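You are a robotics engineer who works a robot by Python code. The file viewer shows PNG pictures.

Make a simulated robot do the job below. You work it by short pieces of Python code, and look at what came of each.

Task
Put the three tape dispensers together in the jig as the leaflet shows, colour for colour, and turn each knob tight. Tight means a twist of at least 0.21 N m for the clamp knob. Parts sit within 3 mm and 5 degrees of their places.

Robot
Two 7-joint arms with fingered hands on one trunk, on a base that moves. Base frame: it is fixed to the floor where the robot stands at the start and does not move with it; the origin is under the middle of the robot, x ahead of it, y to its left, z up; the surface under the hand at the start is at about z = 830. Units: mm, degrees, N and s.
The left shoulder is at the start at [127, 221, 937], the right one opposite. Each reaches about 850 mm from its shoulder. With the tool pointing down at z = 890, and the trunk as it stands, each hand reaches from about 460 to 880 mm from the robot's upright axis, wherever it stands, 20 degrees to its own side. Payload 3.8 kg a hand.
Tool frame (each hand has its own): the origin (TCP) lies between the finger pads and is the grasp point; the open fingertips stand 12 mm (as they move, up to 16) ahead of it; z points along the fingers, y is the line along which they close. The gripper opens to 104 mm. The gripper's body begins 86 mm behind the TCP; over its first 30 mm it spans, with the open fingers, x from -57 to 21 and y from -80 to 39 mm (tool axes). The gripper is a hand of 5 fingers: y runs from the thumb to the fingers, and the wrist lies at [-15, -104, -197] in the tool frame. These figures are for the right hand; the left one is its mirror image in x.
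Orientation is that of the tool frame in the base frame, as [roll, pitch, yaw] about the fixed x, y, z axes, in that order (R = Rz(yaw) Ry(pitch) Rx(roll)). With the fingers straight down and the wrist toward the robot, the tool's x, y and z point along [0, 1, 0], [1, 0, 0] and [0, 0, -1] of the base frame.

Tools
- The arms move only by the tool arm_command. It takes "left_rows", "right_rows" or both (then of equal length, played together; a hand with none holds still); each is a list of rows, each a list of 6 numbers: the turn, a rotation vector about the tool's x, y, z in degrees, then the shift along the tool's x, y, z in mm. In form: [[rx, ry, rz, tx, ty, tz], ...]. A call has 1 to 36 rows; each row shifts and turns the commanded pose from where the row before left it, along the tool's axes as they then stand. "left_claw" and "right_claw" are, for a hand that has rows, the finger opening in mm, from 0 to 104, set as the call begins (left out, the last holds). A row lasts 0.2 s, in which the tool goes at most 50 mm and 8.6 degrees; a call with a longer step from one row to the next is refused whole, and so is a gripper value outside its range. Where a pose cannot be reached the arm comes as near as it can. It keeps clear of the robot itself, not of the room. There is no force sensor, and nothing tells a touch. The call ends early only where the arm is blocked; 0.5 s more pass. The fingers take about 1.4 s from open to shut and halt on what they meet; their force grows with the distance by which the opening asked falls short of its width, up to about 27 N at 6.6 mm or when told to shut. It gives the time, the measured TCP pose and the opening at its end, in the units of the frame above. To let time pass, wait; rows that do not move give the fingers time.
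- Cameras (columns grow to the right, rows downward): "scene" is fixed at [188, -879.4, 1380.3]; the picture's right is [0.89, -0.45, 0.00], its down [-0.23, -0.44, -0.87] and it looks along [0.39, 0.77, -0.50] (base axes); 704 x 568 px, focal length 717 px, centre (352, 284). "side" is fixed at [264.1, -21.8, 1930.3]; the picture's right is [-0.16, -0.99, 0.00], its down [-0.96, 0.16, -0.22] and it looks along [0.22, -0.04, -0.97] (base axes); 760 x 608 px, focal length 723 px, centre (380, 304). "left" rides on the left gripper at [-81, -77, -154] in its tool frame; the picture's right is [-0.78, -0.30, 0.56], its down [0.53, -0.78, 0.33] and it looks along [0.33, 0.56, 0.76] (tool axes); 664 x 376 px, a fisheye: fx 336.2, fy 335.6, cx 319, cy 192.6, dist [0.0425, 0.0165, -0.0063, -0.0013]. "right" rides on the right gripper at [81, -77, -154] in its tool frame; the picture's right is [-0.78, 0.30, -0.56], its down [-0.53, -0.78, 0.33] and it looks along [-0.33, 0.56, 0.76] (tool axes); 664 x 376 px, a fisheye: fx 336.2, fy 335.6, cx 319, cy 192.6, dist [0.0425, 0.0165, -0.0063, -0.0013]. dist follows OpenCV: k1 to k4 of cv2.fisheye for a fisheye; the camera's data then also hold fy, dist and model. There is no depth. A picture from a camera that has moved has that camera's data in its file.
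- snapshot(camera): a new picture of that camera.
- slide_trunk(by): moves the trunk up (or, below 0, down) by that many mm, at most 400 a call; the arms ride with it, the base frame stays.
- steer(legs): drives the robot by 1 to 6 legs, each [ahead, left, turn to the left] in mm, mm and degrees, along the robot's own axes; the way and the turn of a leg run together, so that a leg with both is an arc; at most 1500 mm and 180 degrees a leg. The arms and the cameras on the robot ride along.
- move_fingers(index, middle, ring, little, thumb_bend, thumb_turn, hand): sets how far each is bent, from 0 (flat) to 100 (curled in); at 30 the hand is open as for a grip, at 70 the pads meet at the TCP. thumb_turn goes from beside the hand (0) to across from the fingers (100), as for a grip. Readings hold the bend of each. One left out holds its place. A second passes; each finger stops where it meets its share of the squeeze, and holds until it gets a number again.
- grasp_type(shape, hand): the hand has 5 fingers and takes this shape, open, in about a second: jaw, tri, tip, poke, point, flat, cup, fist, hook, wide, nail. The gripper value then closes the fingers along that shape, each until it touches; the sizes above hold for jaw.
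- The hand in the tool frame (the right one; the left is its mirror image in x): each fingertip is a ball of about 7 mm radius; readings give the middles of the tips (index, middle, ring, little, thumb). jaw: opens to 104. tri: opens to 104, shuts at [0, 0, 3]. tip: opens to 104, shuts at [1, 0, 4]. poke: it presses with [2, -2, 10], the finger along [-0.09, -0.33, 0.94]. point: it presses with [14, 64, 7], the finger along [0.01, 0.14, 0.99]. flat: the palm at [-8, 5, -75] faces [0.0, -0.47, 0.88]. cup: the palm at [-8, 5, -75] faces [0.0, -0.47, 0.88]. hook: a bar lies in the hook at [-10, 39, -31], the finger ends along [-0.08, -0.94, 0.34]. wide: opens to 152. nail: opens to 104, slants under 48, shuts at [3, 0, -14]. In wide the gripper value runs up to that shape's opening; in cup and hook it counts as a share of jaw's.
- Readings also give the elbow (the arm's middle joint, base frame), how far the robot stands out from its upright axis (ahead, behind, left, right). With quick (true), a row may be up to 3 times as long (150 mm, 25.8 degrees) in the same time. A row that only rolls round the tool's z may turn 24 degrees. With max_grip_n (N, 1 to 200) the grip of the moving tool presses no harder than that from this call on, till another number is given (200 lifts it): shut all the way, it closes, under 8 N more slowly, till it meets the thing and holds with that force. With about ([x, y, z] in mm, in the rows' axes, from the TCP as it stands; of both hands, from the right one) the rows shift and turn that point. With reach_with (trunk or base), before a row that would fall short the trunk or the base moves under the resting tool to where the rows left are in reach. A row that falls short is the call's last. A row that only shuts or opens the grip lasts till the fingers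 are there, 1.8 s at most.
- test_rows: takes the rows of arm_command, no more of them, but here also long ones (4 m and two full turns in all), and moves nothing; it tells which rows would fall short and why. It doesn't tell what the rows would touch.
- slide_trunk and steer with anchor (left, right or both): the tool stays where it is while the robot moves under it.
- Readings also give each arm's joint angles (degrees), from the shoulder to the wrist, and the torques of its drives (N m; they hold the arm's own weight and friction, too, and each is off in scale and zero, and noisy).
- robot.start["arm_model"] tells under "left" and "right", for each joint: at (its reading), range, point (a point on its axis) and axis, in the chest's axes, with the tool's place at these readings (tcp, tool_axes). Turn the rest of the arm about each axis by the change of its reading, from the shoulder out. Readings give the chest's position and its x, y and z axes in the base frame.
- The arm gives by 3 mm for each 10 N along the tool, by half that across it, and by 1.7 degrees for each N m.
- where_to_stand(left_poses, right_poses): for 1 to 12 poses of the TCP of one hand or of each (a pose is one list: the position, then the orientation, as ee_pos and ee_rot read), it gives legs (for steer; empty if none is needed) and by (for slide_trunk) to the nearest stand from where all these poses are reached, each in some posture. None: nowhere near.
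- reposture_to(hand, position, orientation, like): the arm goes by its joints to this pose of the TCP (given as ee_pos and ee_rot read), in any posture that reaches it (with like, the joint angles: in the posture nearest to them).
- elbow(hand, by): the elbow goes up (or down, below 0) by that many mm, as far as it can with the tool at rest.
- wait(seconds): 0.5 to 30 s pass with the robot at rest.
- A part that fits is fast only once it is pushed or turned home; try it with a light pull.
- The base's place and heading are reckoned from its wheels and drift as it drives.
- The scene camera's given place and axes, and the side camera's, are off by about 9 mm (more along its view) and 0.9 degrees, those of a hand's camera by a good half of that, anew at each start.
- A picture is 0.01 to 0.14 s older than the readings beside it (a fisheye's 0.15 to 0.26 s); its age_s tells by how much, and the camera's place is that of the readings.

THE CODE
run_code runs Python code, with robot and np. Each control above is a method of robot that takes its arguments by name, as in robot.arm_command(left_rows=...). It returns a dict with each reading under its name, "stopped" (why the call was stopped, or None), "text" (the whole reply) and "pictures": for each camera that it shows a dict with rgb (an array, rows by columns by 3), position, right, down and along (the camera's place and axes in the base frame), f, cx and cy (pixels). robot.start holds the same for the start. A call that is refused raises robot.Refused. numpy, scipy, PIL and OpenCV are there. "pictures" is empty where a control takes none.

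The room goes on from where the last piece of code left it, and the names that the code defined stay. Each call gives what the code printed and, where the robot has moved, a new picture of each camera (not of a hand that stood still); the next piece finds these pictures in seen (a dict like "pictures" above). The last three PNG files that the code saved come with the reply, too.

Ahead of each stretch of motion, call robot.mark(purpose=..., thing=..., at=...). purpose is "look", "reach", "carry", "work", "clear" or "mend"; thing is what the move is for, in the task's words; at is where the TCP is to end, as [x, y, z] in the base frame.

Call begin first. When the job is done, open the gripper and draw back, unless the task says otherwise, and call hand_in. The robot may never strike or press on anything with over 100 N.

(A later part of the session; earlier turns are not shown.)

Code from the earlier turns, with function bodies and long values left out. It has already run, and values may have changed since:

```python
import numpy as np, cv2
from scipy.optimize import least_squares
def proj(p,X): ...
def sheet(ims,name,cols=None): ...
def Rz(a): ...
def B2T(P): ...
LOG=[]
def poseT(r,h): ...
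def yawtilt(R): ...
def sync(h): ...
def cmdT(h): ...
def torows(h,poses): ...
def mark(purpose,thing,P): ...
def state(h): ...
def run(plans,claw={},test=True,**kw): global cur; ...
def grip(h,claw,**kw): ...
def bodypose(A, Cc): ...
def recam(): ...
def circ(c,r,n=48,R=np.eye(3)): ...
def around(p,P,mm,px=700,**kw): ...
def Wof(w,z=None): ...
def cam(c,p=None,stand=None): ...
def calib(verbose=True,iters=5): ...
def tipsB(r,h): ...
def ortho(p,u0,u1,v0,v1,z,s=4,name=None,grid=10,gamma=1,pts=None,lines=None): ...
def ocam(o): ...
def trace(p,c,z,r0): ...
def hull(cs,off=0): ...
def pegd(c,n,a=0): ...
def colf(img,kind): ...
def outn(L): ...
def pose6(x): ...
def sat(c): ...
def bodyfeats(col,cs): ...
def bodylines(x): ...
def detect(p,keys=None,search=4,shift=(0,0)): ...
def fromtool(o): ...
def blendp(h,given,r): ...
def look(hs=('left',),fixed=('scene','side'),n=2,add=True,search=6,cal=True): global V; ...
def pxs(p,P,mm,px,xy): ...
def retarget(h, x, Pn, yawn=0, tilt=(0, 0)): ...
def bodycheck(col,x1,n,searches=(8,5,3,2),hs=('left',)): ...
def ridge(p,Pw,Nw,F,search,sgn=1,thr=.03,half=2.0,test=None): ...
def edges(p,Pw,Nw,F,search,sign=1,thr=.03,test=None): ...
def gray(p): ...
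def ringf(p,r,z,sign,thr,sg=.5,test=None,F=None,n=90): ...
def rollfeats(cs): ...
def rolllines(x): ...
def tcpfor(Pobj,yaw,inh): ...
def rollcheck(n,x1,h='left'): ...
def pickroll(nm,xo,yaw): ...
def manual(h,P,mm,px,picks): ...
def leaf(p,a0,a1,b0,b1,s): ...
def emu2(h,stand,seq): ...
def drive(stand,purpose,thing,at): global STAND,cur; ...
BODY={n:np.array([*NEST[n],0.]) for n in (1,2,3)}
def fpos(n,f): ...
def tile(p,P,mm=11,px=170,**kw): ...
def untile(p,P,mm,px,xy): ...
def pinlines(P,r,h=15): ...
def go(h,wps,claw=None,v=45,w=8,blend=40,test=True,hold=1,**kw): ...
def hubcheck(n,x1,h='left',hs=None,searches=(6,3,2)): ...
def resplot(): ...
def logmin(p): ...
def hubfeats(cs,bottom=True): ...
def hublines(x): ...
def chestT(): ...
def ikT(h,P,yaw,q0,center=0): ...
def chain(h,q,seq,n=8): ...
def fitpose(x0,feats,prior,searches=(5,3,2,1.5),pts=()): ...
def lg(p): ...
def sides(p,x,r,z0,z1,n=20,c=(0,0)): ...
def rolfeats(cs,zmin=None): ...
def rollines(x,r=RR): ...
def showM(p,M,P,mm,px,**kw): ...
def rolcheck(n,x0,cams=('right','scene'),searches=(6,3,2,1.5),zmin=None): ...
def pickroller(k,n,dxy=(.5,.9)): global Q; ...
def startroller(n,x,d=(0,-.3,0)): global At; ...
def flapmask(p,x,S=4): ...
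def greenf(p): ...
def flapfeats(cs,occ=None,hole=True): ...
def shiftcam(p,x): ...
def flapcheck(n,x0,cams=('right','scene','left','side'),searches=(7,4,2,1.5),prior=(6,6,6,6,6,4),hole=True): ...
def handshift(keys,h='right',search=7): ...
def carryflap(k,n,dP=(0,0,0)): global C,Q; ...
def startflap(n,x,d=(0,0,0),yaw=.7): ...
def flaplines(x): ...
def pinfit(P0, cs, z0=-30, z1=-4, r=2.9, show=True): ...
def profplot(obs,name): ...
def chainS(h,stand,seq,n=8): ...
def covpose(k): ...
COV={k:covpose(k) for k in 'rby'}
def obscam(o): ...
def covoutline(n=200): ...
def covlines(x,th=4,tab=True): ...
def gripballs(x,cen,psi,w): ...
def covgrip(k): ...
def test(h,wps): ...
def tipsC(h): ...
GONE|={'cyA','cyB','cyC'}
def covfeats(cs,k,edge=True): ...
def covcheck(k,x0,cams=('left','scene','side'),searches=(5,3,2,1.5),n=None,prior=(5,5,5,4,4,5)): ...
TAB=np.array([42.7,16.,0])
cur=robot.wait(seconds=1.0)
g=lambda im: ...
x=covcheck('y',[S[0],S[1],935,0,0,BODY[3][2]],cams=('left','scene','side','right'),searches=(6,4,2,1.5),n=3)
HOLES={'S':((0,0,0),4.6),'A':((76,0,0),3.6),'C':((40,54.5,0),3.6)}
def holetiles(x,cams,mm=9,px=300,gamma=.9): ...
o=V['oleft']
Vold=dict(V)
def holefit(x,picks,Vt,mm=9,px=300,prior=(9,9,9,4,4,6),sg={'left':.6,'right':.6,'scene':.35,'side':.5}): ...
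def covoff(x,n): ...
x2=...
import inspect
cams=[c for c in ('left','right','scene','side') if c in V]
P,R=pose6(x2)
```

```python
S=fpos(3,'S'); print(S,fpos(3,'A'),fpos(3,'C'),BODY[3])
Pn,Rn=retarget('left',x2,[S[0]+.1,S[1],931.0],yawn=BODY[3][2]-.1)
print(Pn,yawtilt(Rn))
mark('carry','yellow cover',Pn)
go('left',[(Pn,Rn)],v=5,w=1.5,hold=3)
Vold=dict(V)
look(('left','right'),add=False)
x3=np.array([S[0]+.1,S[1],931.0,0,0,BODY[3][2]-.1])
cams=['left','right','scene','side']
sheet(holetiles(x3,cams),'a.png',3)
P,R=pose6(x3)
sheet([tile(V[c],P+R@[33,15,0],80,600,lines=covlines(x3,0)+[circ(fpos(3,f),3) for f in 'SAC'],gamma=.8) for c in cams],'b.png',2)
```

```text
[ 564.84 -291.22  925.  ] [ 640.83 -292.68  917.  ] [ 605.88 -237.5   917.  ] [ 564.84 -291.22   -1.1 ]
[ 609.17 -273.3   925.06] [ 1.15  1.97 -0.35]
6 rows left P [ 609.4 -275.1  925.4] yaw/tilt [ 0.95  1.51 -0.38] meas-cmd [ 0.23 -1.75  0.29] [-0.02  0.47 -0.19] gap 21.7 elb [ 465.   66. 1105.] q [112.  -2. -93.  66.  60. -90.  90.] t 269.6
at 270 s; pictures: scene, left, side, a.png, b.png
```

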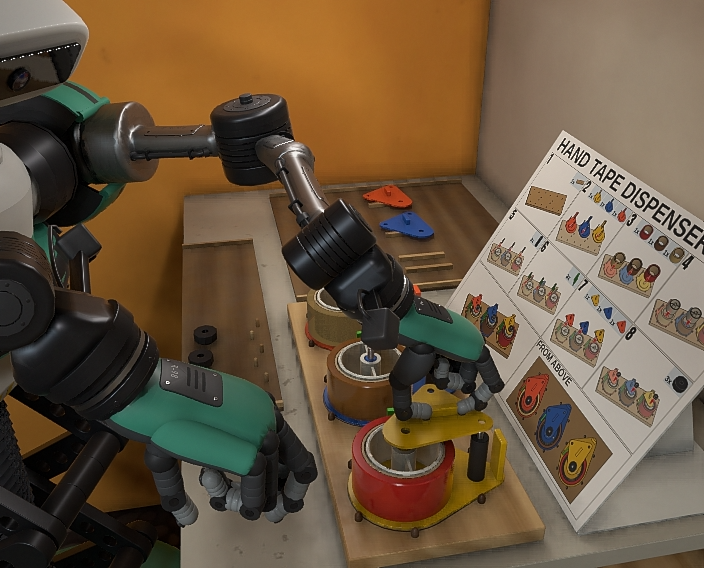

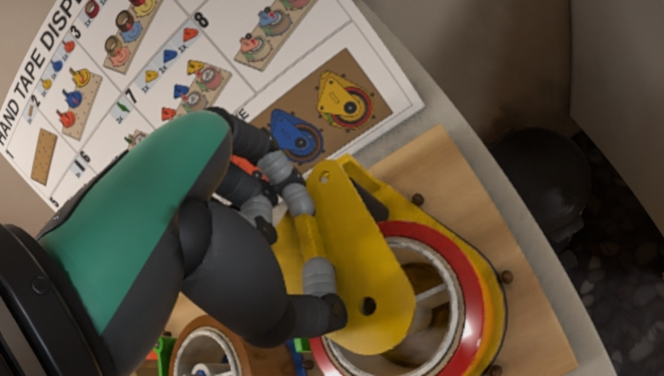

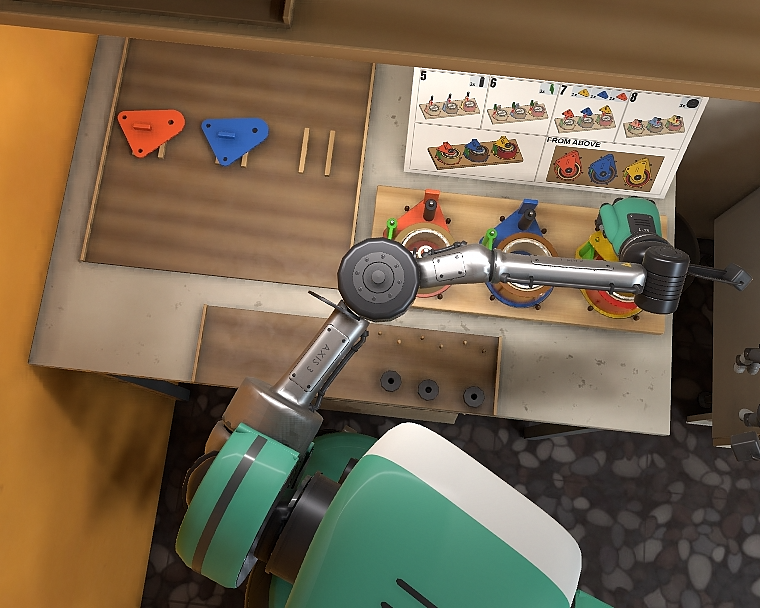

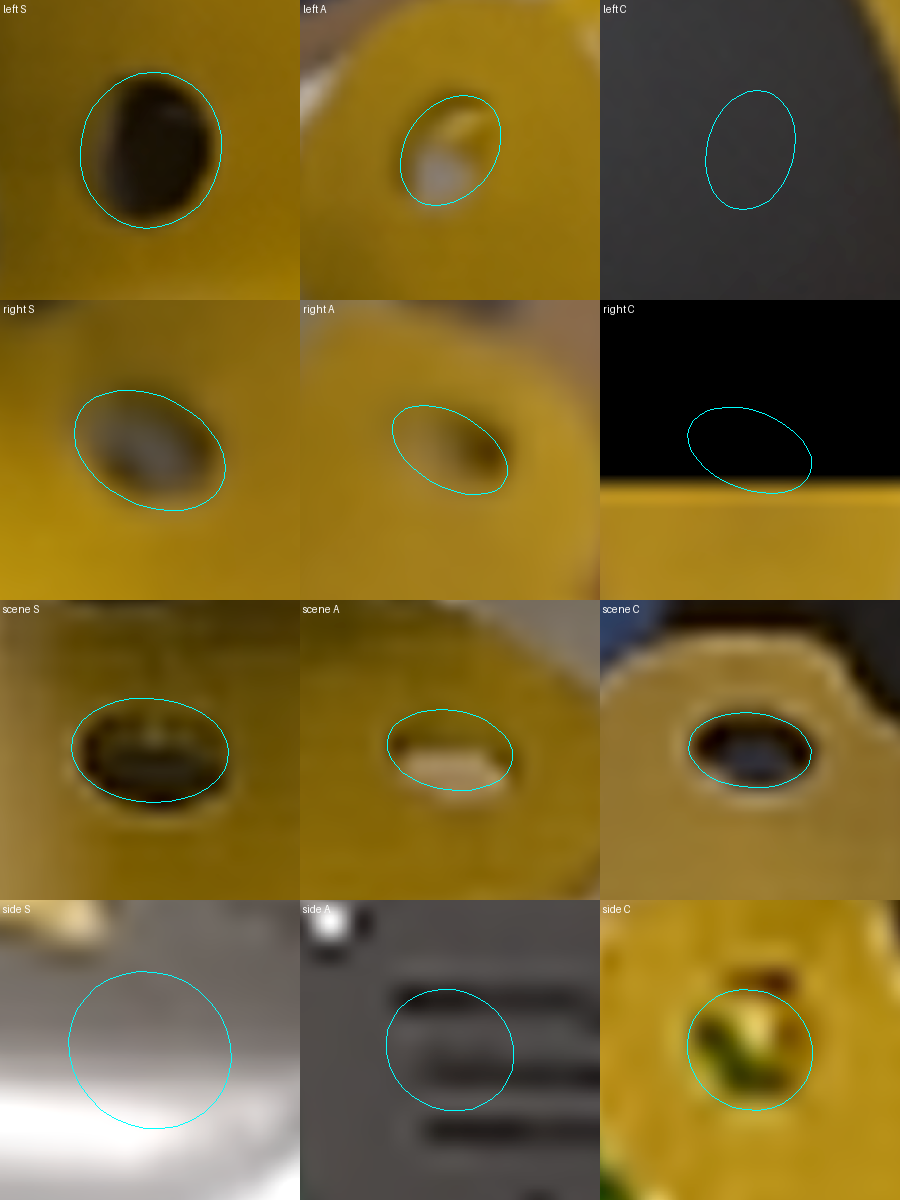

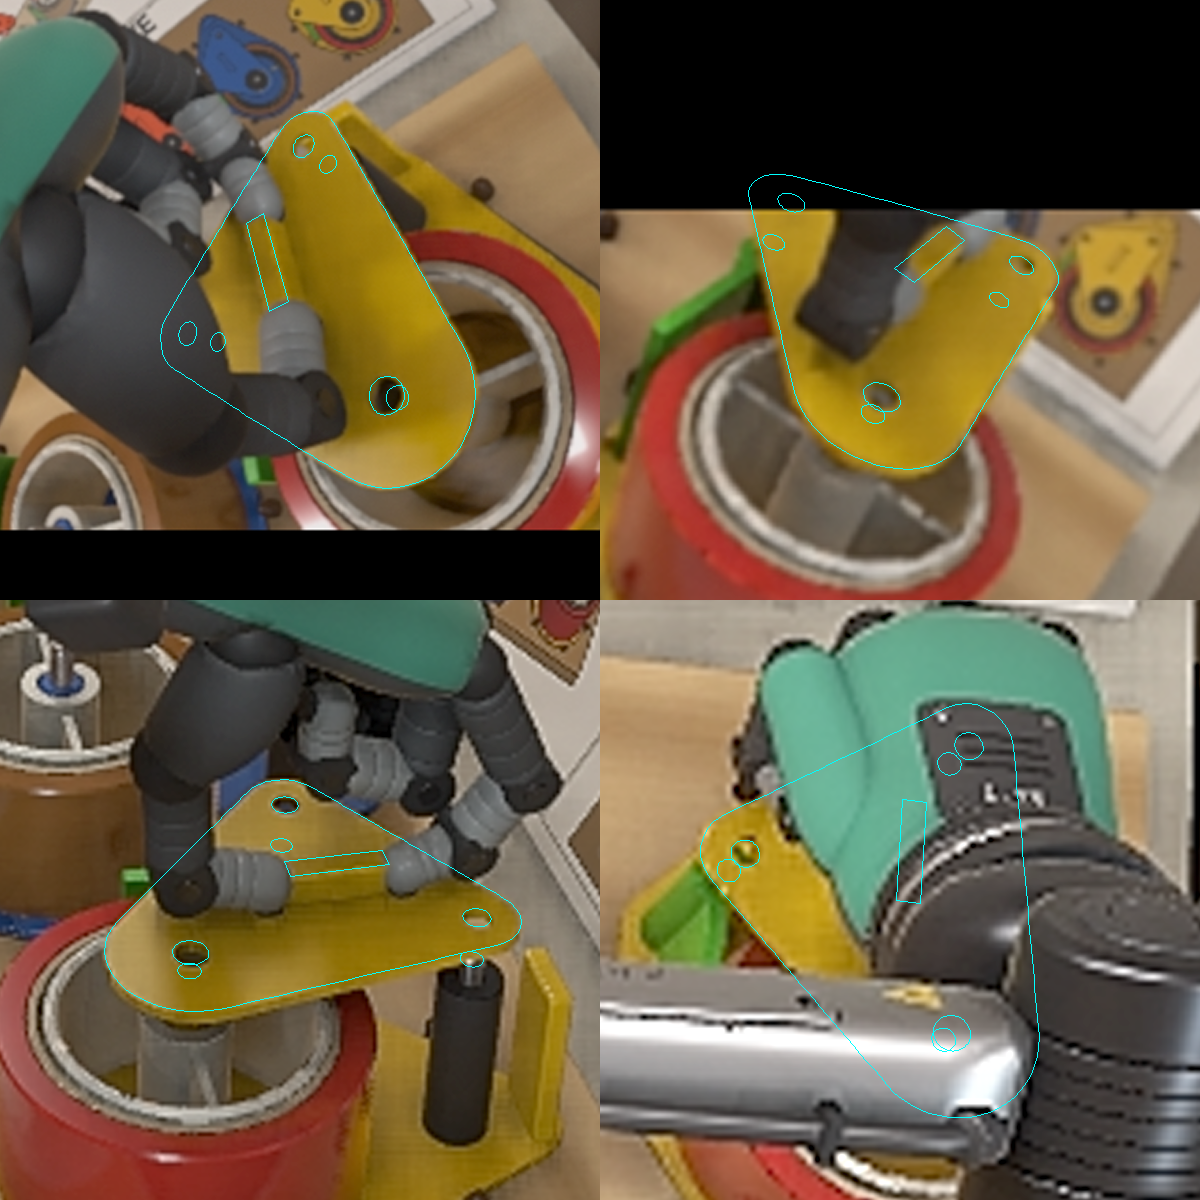

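```python
Pc,Rc=cmdT('left'); Pn=Pc+[0,.2,-7.5]
mark('carry','yellow cover',Pn+[0,0,-8.5])
go('left',[(Pn,Rc)],v=2.5,hold=2)
print(cur['left_joint torques'] if 'left_joint torques' in cur else [k for k in cur])
look(('left','right'),add=False)
x3=np.array([S[0]+.1,S[1],923.5,0,0,BODY[3][2]-.1])
sheet(holetiles(x3,cams),'a.png',3)
P,R=pose6(x3)
sheet([tile(V[c],P+R@[33,15,0],80,600,lines=covlines(x3,0),gamma=.8) for c in cams],'b.png',2)
```

```text
7 rows left P [ 610.2 -275.   917.9] yaw/tilt [ 0.95  1.51 -0.38] meas-cmd [ 1.05 -1.93  0.29] [-0.02  0.47 -0.19] gap 21.7 elb [ 465.   70. 1101.] q [112.  -2. -93.  66.  60. -90.  90.] t 271.1
[18.43, 2.14, 5.42, -0.54, -0.89, 0.01, -0.08]
at 271 s; pictures: scene, left, side, a.png, b.png
```

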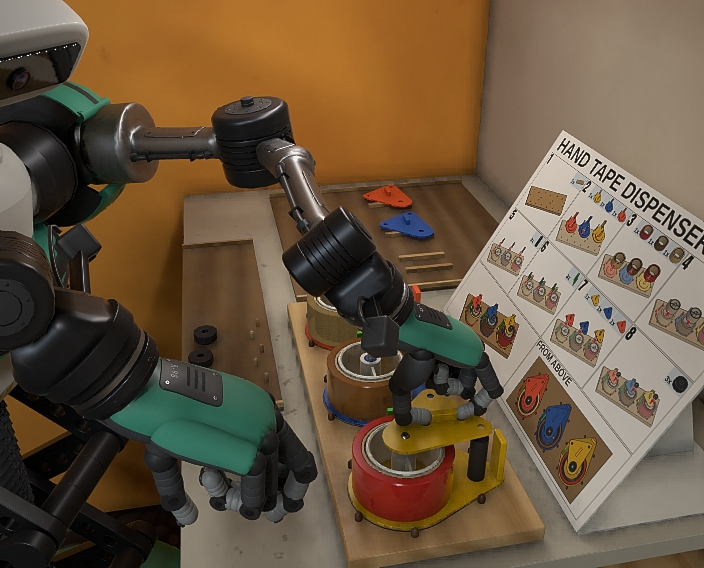

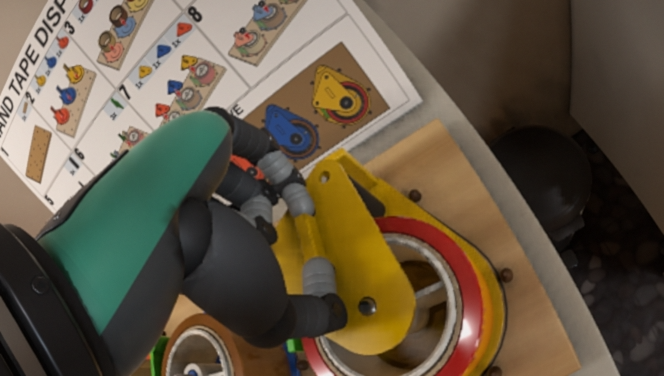

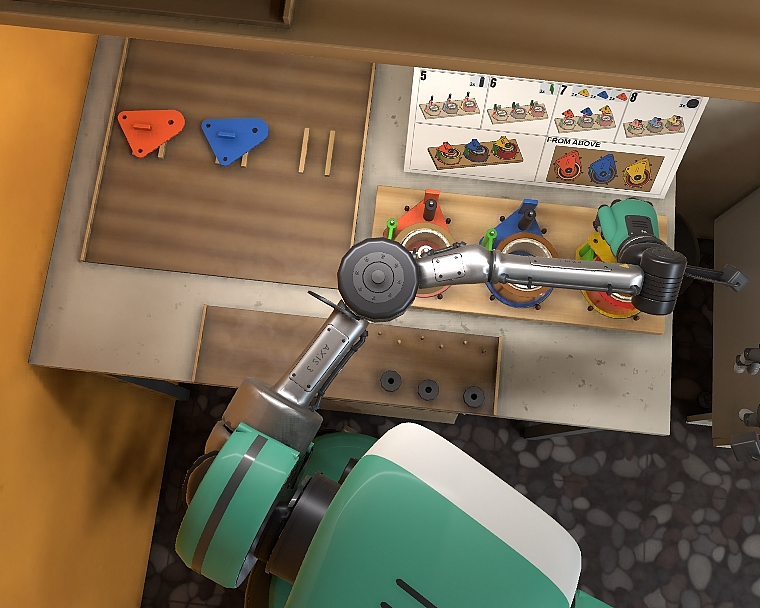

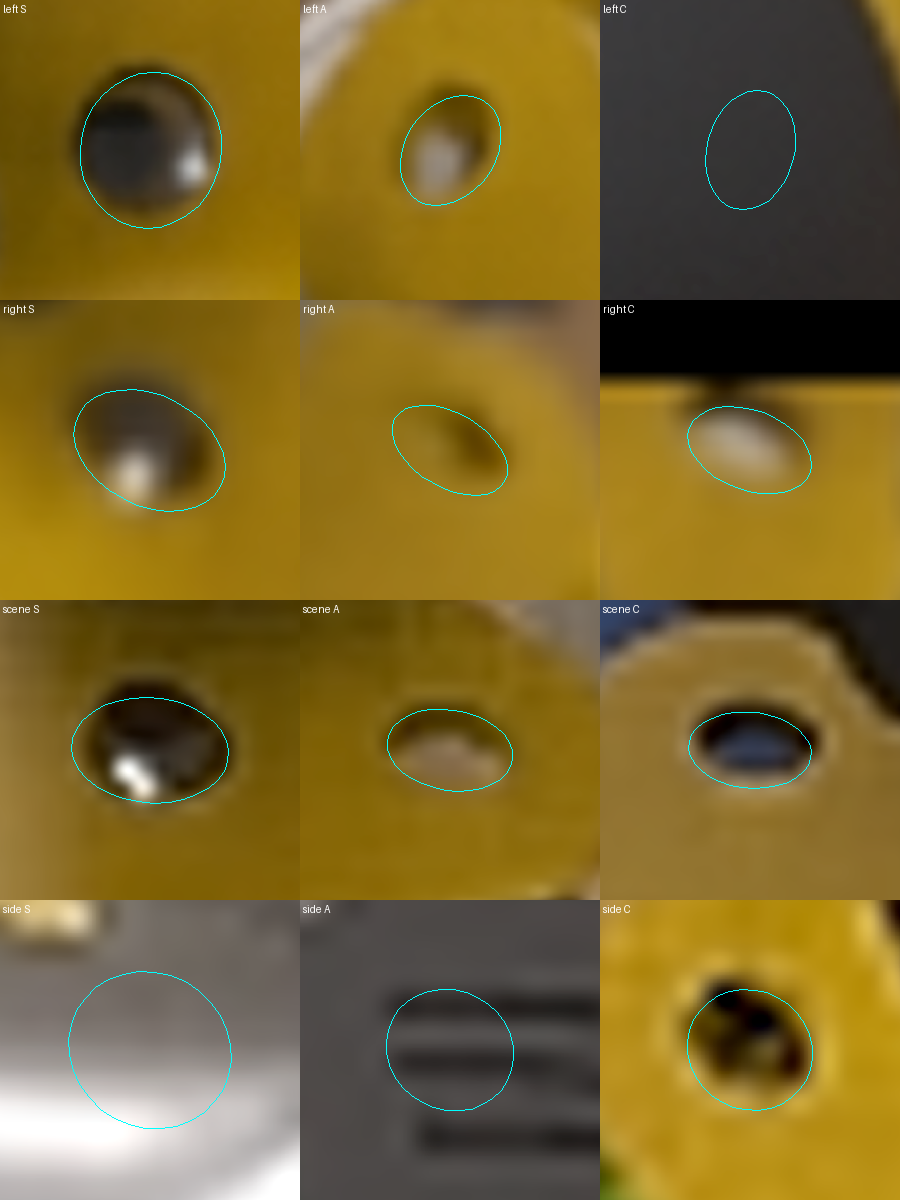

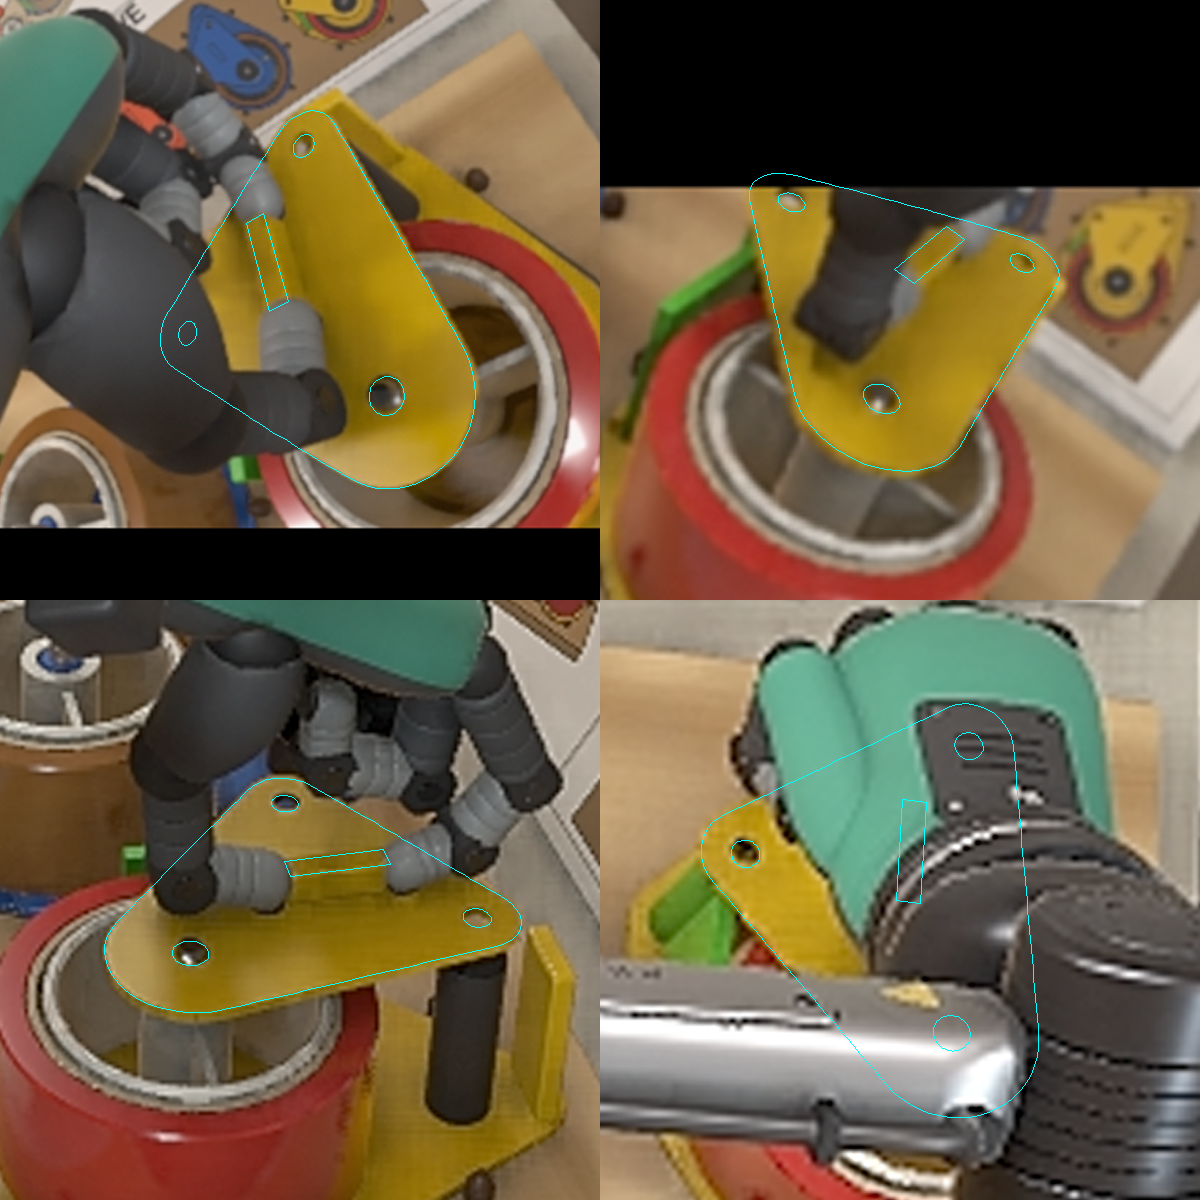

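```python
Pc,Rc=cmdT('left'); Pn=Pc+[0,0,-8.7]
go('left',[(Pn,Rc)],v=2.2,hold=2)
print(cur['left_joint torques'])
look(('left','right'),add=False)
x3=np.array([S[0]+.1,S[1],915,0,0,BODY[3][2]-.1])
sheet(holetiles(x3,cams),'a.png',3)
P,R=pose6(x3)
sheet([tile(V[c],P+R@[33,15,0],80,600,lines=covlines(x3,0),gamma=.8) for c in cams],'b.png',2)
```

```text
7 rows left P [ 608.6 -275.1  909.5] yaw/tilt [ 0.86  1.51 -0.48] meas-cmd [-0.6  -1.98  0.59] [-0.12  0.46 -0.29] gap 21.5 elb [ 464.   70. 1097.] q [111.  -2. -93.  66.  59. -89.  90.] t 272.6
[17.43, 1.69, 4.78, -0.82, -0.73, -0.35, -0.14]
at 273 s; pictures: scene, left, side, a.png, b.png
```

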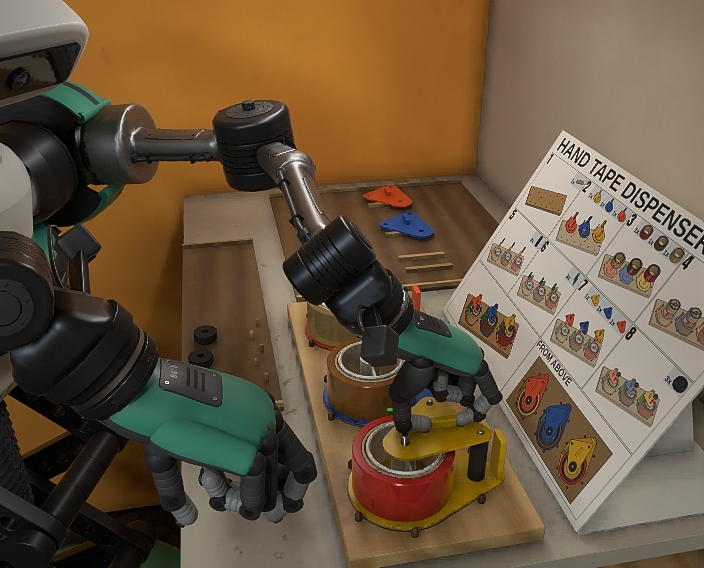

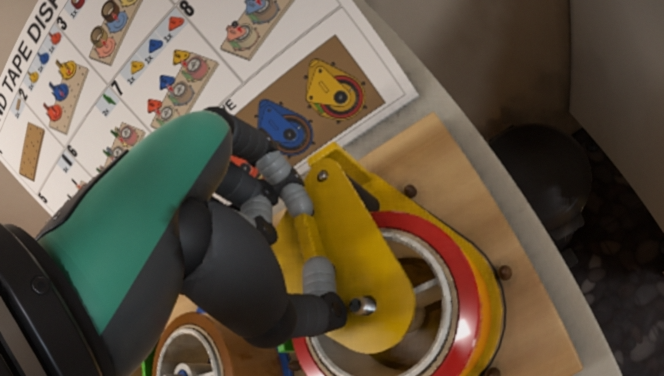

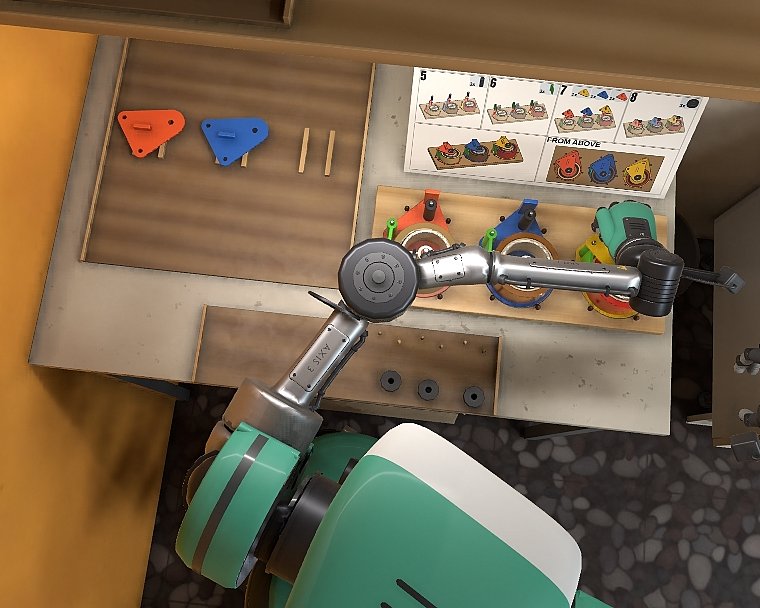

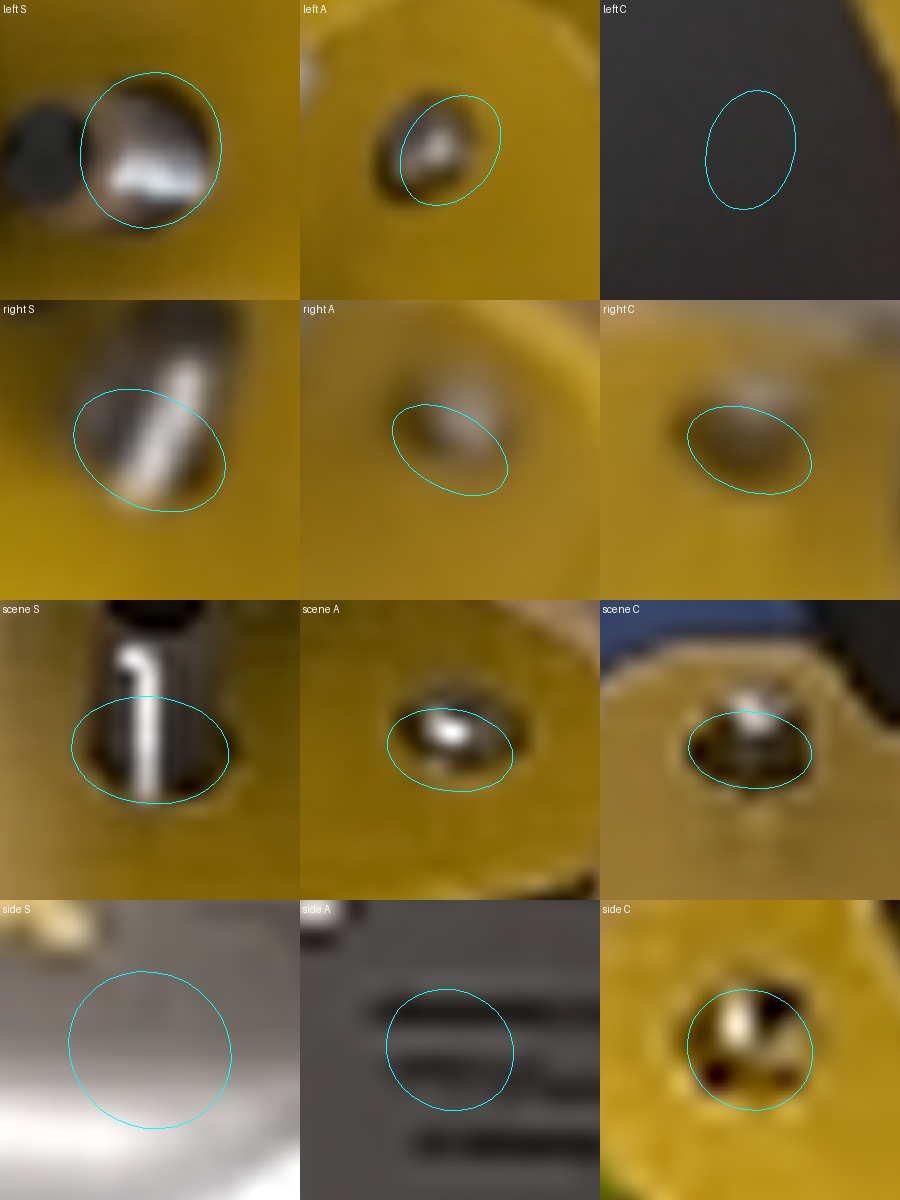

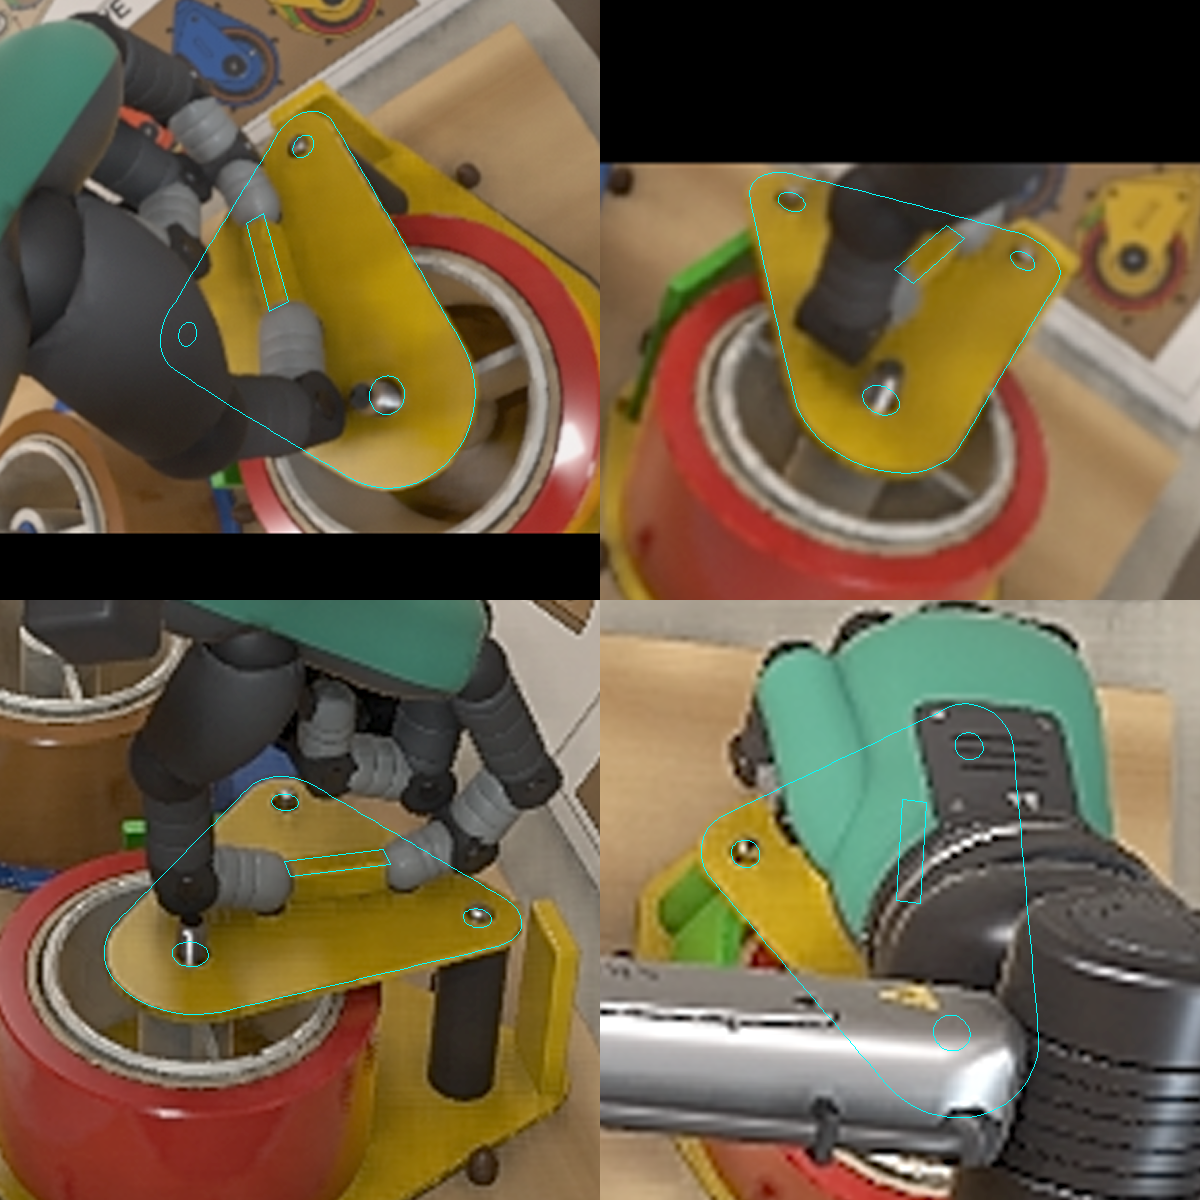

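```python
print(COV, TAB, GONE)
for r in LOG[-16:]:
    if 'left_ee_pos' in r:
        P,R=poseT(r,'left'); print(r['time_s'],P.round(1),yawtilt(R).round(1),r['left_finger_gap'],np.round(r['left_joint angles']),B2T(r['left_elbow']).round(0))
print([ (j['range']) for j in robot.start['arm_model']['left']['joints']] if 'joints' in robot.start['arm_model']['left'] else robot.start['arm_model']['left'])
```

```text
{'r': array([754.95, 436.9 , 852.45,   0.  ,   0.  ,  89.67]), 'b': array([756.31, 299.78, 852.43,   0.  ,   0.  ,  89.98]), 'y': array([705.46, 226.97, 852.  ,  -0.  ,  -0.  , -83.51])} [42.7 16.   0. ] {'cyC', 'F1', 'cyB', 'R1', 'H3', 'cyA', 'H2', 'R2', 'F2', 'H1', 'F3', 'R3'}
250.3 [708.7 195.7 864.4] [-86.3   0.   -0.3] 117.4 [ 94.  73. -79.  79. 120. -73. -64.] [ 408.  423. 1051.]
251.5 [707.6 195.8 851.9] [-84.8  -0.2  -0.6] 114.2 [ 92.  74. -79.  80. 120. -71. -64.] [ 406.  424. 1050.]
252.4 [706.6 195.9 851.7] [-84.7  -0.   -0.7] 101.0 [ 92.  74. -79.  80. 120. -70. -64.] [ 403.  423. 1046.]
253.9 [707.4 195.  851.4] [-84.7  -0.2  -0.7] 113.3 [ 92.  74. -79.  80. 120. -70. -64.] [ 404.  426. 1048.]
255.2 [728.8 186.8 888.9] [-82.6  -0.    0. ] 113.3 [102.  70. -83.  76. 119. -74. -59.] [ 421.  411. 1058.]
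256.1 [728.8 186.8 888.6] [-82.6  -0.    0. ] 92.8 [101.  70. -83.  76. 119. -74. -60.] [ 421.  411. 1058.]
258.4 [730.1 187.1 873.3] [-82.6  -0.    0. ] 38.7 [100.  70. -83.  76. 119. -72. -61.] [ 421.  411. 1053.]
259.8 [726.1 183.9 846.2] [-82.6   0.1  -0.1] 39.7 [ 96.  70. -83.  76. 120. -69. -62.] [ 420.  412. 1044.]
260.6 [725.7 184.  846.3] [-82.6   0.   -0.2] 31.3 [ 96.  70. -83.  76. 120. -69. -62.] [ 420.  412. 1044.]
261.5 [726.6 185.4 846. ] [-82.6   0.1  -0.1] 22.4 [ 96.  70. -83.  76. 120. -69. -62.] [ 420.  412. 1044.]
262.8 [726.3 185.6 857.4] [-82.6  -0.    0.1] 21.9 [ 97.  70. -82.  76. 119. -71. -62.] [ 421.  411. 1048.]
263.8 [726.3 185.4 857.2] [-82.6  -0.    0.1] 21.9 [ 97.  70. -82.  76. 119. -71. -62.] [ 421.  411. 1048.]
268.3 [ 606.7 -276.   930.6] [-1.  -0.1  0.1] 21.7 [115.  -2. -94.  65.  65. -89.  87.] [ 465.   67. 1114.]
269.6 [ 609.4 -275.1  925.4] [ 1.   1.5 -0.4] 21.7 [112.  -2. -93.  66.  60. -90.  90.] [ 465.   66. 1105.]
271.1 [ 610.2 -275.   917.9] [ 1.   1.5 -0.4] 21.7 [112.  -2. -93.  66.  60. -90.  90.] [ 465.   70. 1101.]
272.6 [ 608.6 -275.1  909.5] [ 0.9  1.5 -0.5] 21.5 [111.  -2. -93.  66.  59. -89.  90.] [ 464.   70. 1097.]
{'at': [147.56, 45.77, -61.28, 110.57, 96.87, -115.17, 65.64], 'range': [[-66.0, 170.0], [-23.0, 147.0], [-147.0, 147.0], [2.0, 144.0], [-164.0, 164.0], [-115.0, 115.0], [-172.0, 172.0]], 'point': [[39.6, 152.1, 0.1], [39.6, 221.1, 0.1], [72.3, 283.9, 51.7], [146.8, 412.3, 195.4], [135.8, 339.2, 275.6], [92.2, 155.4, 394.1], [140.5, 155.4, 367.8]], 'axis': [[0.0, -1.0, 0.0], [-0.8442, 0.0, 0.5361], [-0.3739, -0.7166, -0.5888], [0.9249, -0.3352, -0.1795], [0.1957, 0.8244, -0.531], [-0.4342, -0.4127, -0.8007], [-0.8791, -0.0001, 0.4767]], 'slides': [False, False, False, False, False, False, False], 'tcp': [269.1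, 140.4, 258.0], 'tool_axes': [[-0.0002, 1.0, -0.0002], [0.9097, 0.0002, 0.4152], [0.4152, -0.0001, -0.9097]]}
at 273 s; pictures: none, as the robot has not moved
```

```python
seq=[([609,-273,960],1),([660,100,1000],45),([740,343,900],90),([740,343,845],90),([740,343,900],90),([680,150,980],50),([609,-124,935],0),([609,-124,909],0),([609,-124,960],0),([680,250,990],50),([739,480,900],90),([739,480,845],90),([739,480,900],90),([680,250,980],50),([609,25,935],0),([609,25,909],0)]
chainS('left',(58,27,-20.5),seq)
for i in range(2,len(seq)+1,2):
    try: test('left',seq[:i])
    except Exception as e: print(e)
```

```text
[609, -273, 960] 1 q [115.  -3. -90.  63.  63. -93.  86.] e 0.1 elb [ 459.   65. 1125.]
   [660, 100, 1000] 45 q [ 127.   52.  -96.  105.   72. -113.  109.] e 0.0 elb [ 459.  340. 1145.]
   [740, 343, 900] 90 q [ 118.   65. -105.   79.   64. -109.  118.] e 0.0 elb [ 434.  393. 1098.]
   [740, 343, 845] 90 q [ 113.   65. -107.   79.   64. -103.  122.] e 0.1 elb [ 436.  392. 1083.]
   [740, 343, 900] 90 q [ 118.   65. -105.   79.   64. -109.  118.] e 0.1 elb [ 434.  393. 1098.]
   [680, 150, 980] 50 q [ 126.   58.  -99.  105.   69. -111.  108.] e 0.0 elb [ 447.  367. 1132.]
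   [609, -124, 935] 0 q [119.  28. -96. 102.  66. -90.  94.] e 0.0 elb [ 494.  220. 1136.]
   [609, -124, 909] 0 q [117.  28. -98. 103.  64. -89.  96.] e 0.0 elb [ 497.  220. 1126.]
   [609, -124, 960] 0 q [121.  28. -95. 101.  68. -92.  92.] e 0.1 elb [ 492.  220. 1146.]
   [680, 250, 990] 50 q [ 129.   74.  -99.  109.   64. -109.   95.] e 0.0 elb [ 398.  427. 1111.]
   [739, 480, 900] 90 q [ 120.   75. -106.   70.   58. -100.  101.] e 0.0 elb [ 399.  430. 1089.]
   [739, 480, 845] 90 q [ 114.   75. -108.   70.   60.  -93.  106.] e 0.1 elb [ 401.  429. 1078.]
   [739, 480, 900] 90 q [ 120.   75. -106.   70.   58. -100.  101.] e 0.1 elb [ 399.  430. 1089.]
   [680, 250, 980] 50 q [ 128.   74. -100.  109.   63. -108.   96.] e 0.0 elb [ 397.  429. 1109.]
   [609, 25, 935] 0 q [123.  58. -99. 124.  65. -88.  86.] e 0.0 elb [ 450.  365. 1123.]
   [609, 25, 909] 0 q [ 121.   58. -101.  125.   62.  -86.   88.] e 0.0 elb [ 452.  365. 1114.]
every row is in reach
left fingertips at the last pose, as now bent (base frame): [[679.0, -77.0, 1006.0], [657.0, -76.0, 1052.0], [647.0, -63.0, 1058.0], [640.0, -53.0, 1064.0], [645.0, -94.0, 1007.0]]
every row is in reach
left fingertips at the last pose, as now bent (base frame): [[812.0, 145.0, 851.0], [796.0, 130.0, 897.0], [780.0, 133.0, 903.0], [768.0, 134.0, 909.0], [800.0, 109.0, 852.0]]
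every row is in reach
left fingertips at the last pose, as now bent (base frame): [[711.0, -33.0, 986.0], [689.0, -34.0, 1032.0], [678.0, -22.0, 1038.0], [670.0, -13.0, 1044.0], [679.0, -53.0, 987.0]]
every row is in reach
left fingertips at the last pose, as now bent (base frame): [[569.0, -292.0, 916.0], [554.0, -275.0, 962.0], [556.0, -259.0, 968.0], [558.0, -247.0, 974.0], [533.0, -280.0, 917.0]]
every row is in reach
left fingertips at the last pose, as now bent (base frame): [[738.0, 64.0, 996.0], [716.0, 63.0, 1042.0], [705.0, 75.0, 1048.0], [697.0, 84.0, 1054.0], [706.0, 44.0, 997.0]]
every row is in reach
left fingertips at the last pose, as now bent (base frame): [[848.0, 278.0, 851.0], [832.0, 262.0, 897.0], [816.0, 265.0, 903.0], [804.0, 266.0, 909.0], [836.0, 241.0, 852.0]]
every row is in reach
left fingertips at the last pose, as now bent (base frame): [[738.0, 64.0, 986.0], [716.0, 63.0, 1032.0], [705.0, 75.0, 1038.0], [697.0, 84.0, 1044.0], [706.0, 44.0, 987.0]]
every row is in reach
left fingertips at the last pose, as now bent (base frame): [[609.0, -149.0, 915.0], [594.0, -132.0, 962.0], [596.0, -116.0, 967.0], [598.0, -104.0, 973.0], [573.0, -136.0, 917.0]]
at 273 s; pictures: scene, side
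```

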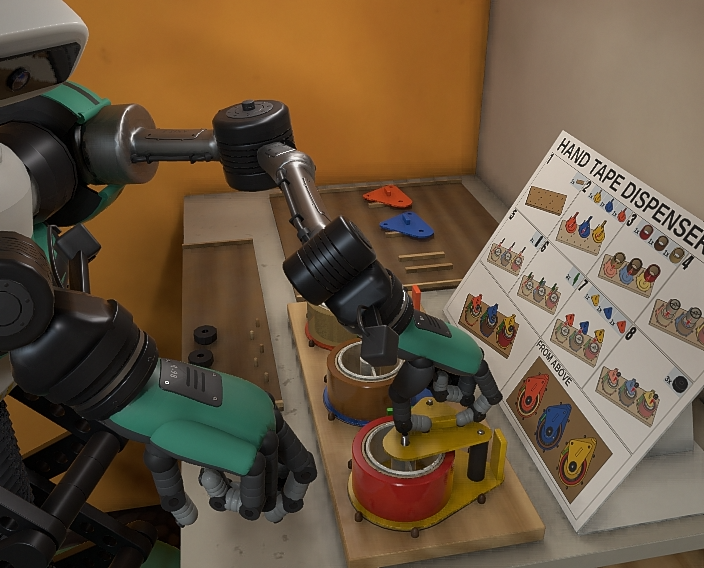

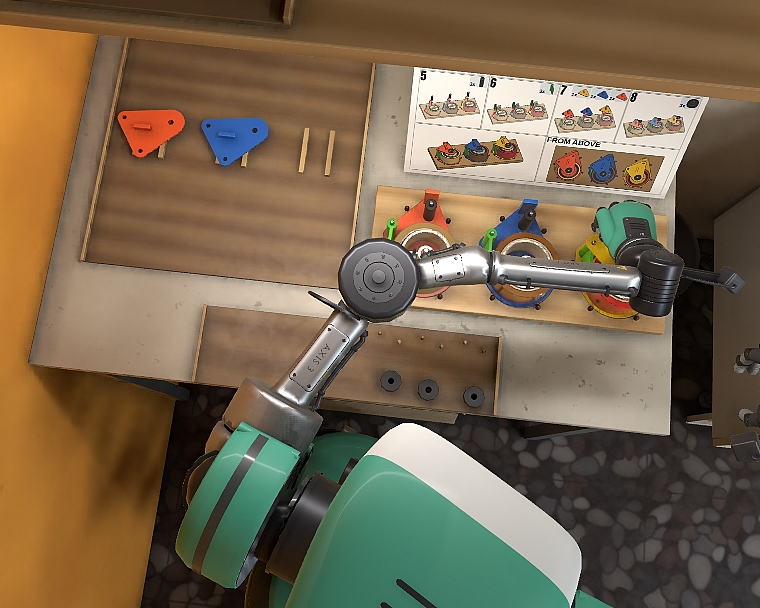

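```python
Pc,Rc=cmdT('left')
mark('clear','yellow cover',Pc+[0,0,45])
grip('left',38)
def tabT(k,z,off=(42.7,18,0)):
    x=COV[k]; P=x[:3]+Rz(x[5])@np.array(off,float); P[2]=z; return P
Ph=tabT('b',872); print(Ph)
mark('reach','blue cover',tabT('b',844.7))
go('left',[(Pc+[0,0,55],Rc),([635,0,965],28),([720,300,935],85),(Ph+[0,0,25],90),(Ph,90)],v=[25,48,48,35,16],w=8,blend=[25,120,60,15],hold=2)
look(('left',))
xb=covcheck('b',COV['b'],cams=('left',),prior=(4,4,.5,.3,.3,3))
print(tipsC('left'))
```

```text
1 rows left P [ 608.6 -274.5  909.2] yaw/tilt [ 0.96  1.61 -0.47] meas-cmd [-0.54 -1.44  0.29] [-0.12  0.36 -0.19] gap 41.3 elb [ 464.   70. 1097.] q [111.  -2. -93.  66.  59. -89.  91.] t 274.1
tips [[-1.0, 25.9, -14.2], [9.6, -3.2, -48.3], [25.6, -7.9, -57.7], [36.1, -9.0, -63.2], [-1.7, -29.4, -14.5]] bend [66.0, 93.0, 96.0, 97.0, 40.0, 100.0]
[738.32 342.49 872.  ]
23 rows left P [738.9 340.5 870.2] yaw/tilt [89.94 -0.2   0.1 ] meas-cmd [ 0.58 -2.03 -1.85] [ 0.1   0.2  -0.06] gap 39.6 elb [ 435.  393. 1088.] q [ 116.   65. -107.   79.   65. -106.  121.] t 278.9
obs left 4 median px err [-1.99 -0.63]
rms 1.01 E [-0.9   5.51  5.9  -0.56  0.04 -0.38] [-0.65 -1.74  0.98  0.6   0.4  -0.13] z 5.71 W [ 0.25  1.09 -0.27] sd 1.022825026219899 [0.56 1.11 0.09] last n [ 0.38  0.12 -0.19 -0.07  0.12 -0.01]
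fit [755.63 299.78 852.52  -0.8   -0.03  89.49] sd [0.16 0.15 0.42 0.38 0.24 0.22] n [81, 8, 2, 17] med 0.24
[[740.98 365.43 883.94]
 [730.8  335.35 916.97]
 [714.82 332.68 925.41]
 [703.73 331.7  931.53]
 [740.59 312.03 884.36]]
at 279 s; pictures: scene, left, side, a.png
```

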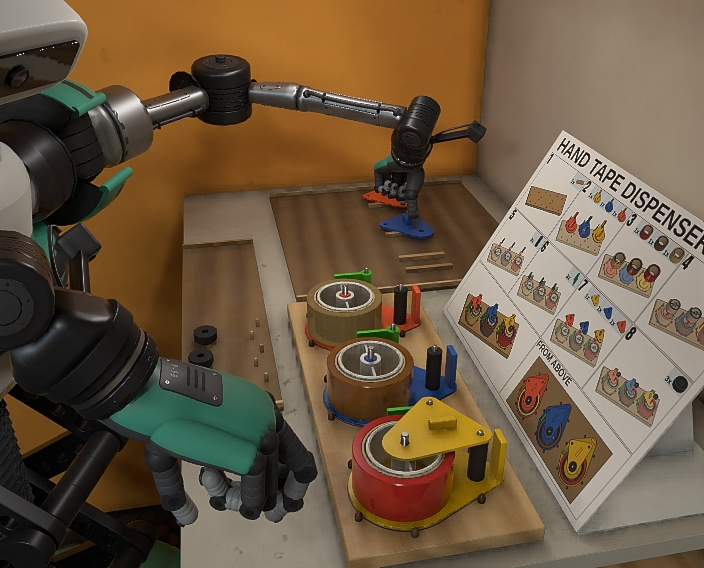

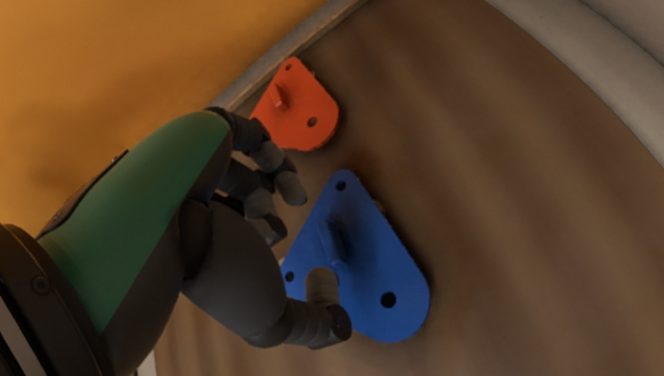

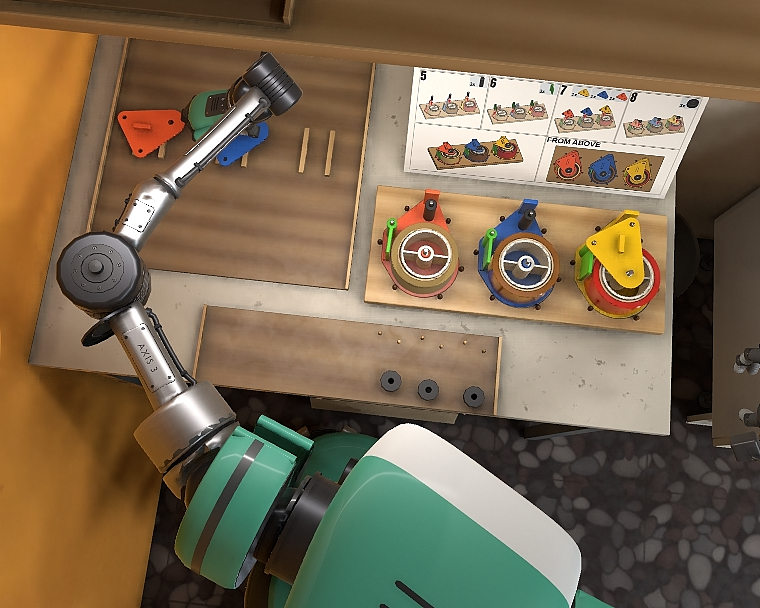

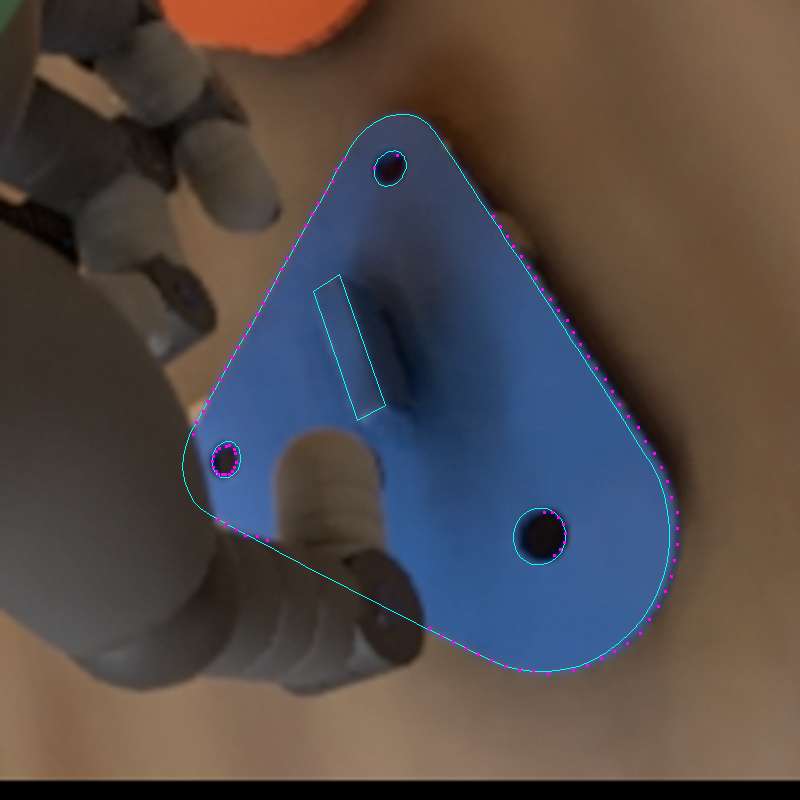

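```python
Pc,Rc=cmdT('left'); tp=tipsC('left'); mid=(tp[0]+tp[4])/2
tab=xb[:3]+Rz(xb[5])@TAB; d=tab-mid; print(d)
Pg=np.array([Pc[0]+d[0],Pc[1]+d[1]-.5,846.8])
mark('reach','blue cover',Pg)
go('left',[(Pg+[0,0,17],89.6),(Pg,89.6)],v=[6,6],blend=4,hold=1)
look(('left',),add=False); print(tipsC('left'))
sheet([tile(V[c],tab,60,600,lines=covlines(xb,0),gamma=.7) for c in ('left','scene')],'a.png',2)
```

```text
[ -0.78   3.89 -31.63]
7 rows left P [738.2 342.4 846.2] yaw/tilt [89.9 -0.1  0.1] meas-cmd [ 0.11 -3.18 -0.59] [0.1 0.1 0.3] gap 39.7 elb [ 438.  395. 1080.] q [ 117.   65. -112.   80.   66. -102.  122.] t 280.4
[[739.25 368.27 860.46]
 [729.06 338.13 893.42]
 [713.07 335.45 901.84]
 [701.97 334.46 907.96]
 [738.86 314.87 860.76]]
at 280 s; pictures: scene, left, side, a.png
```

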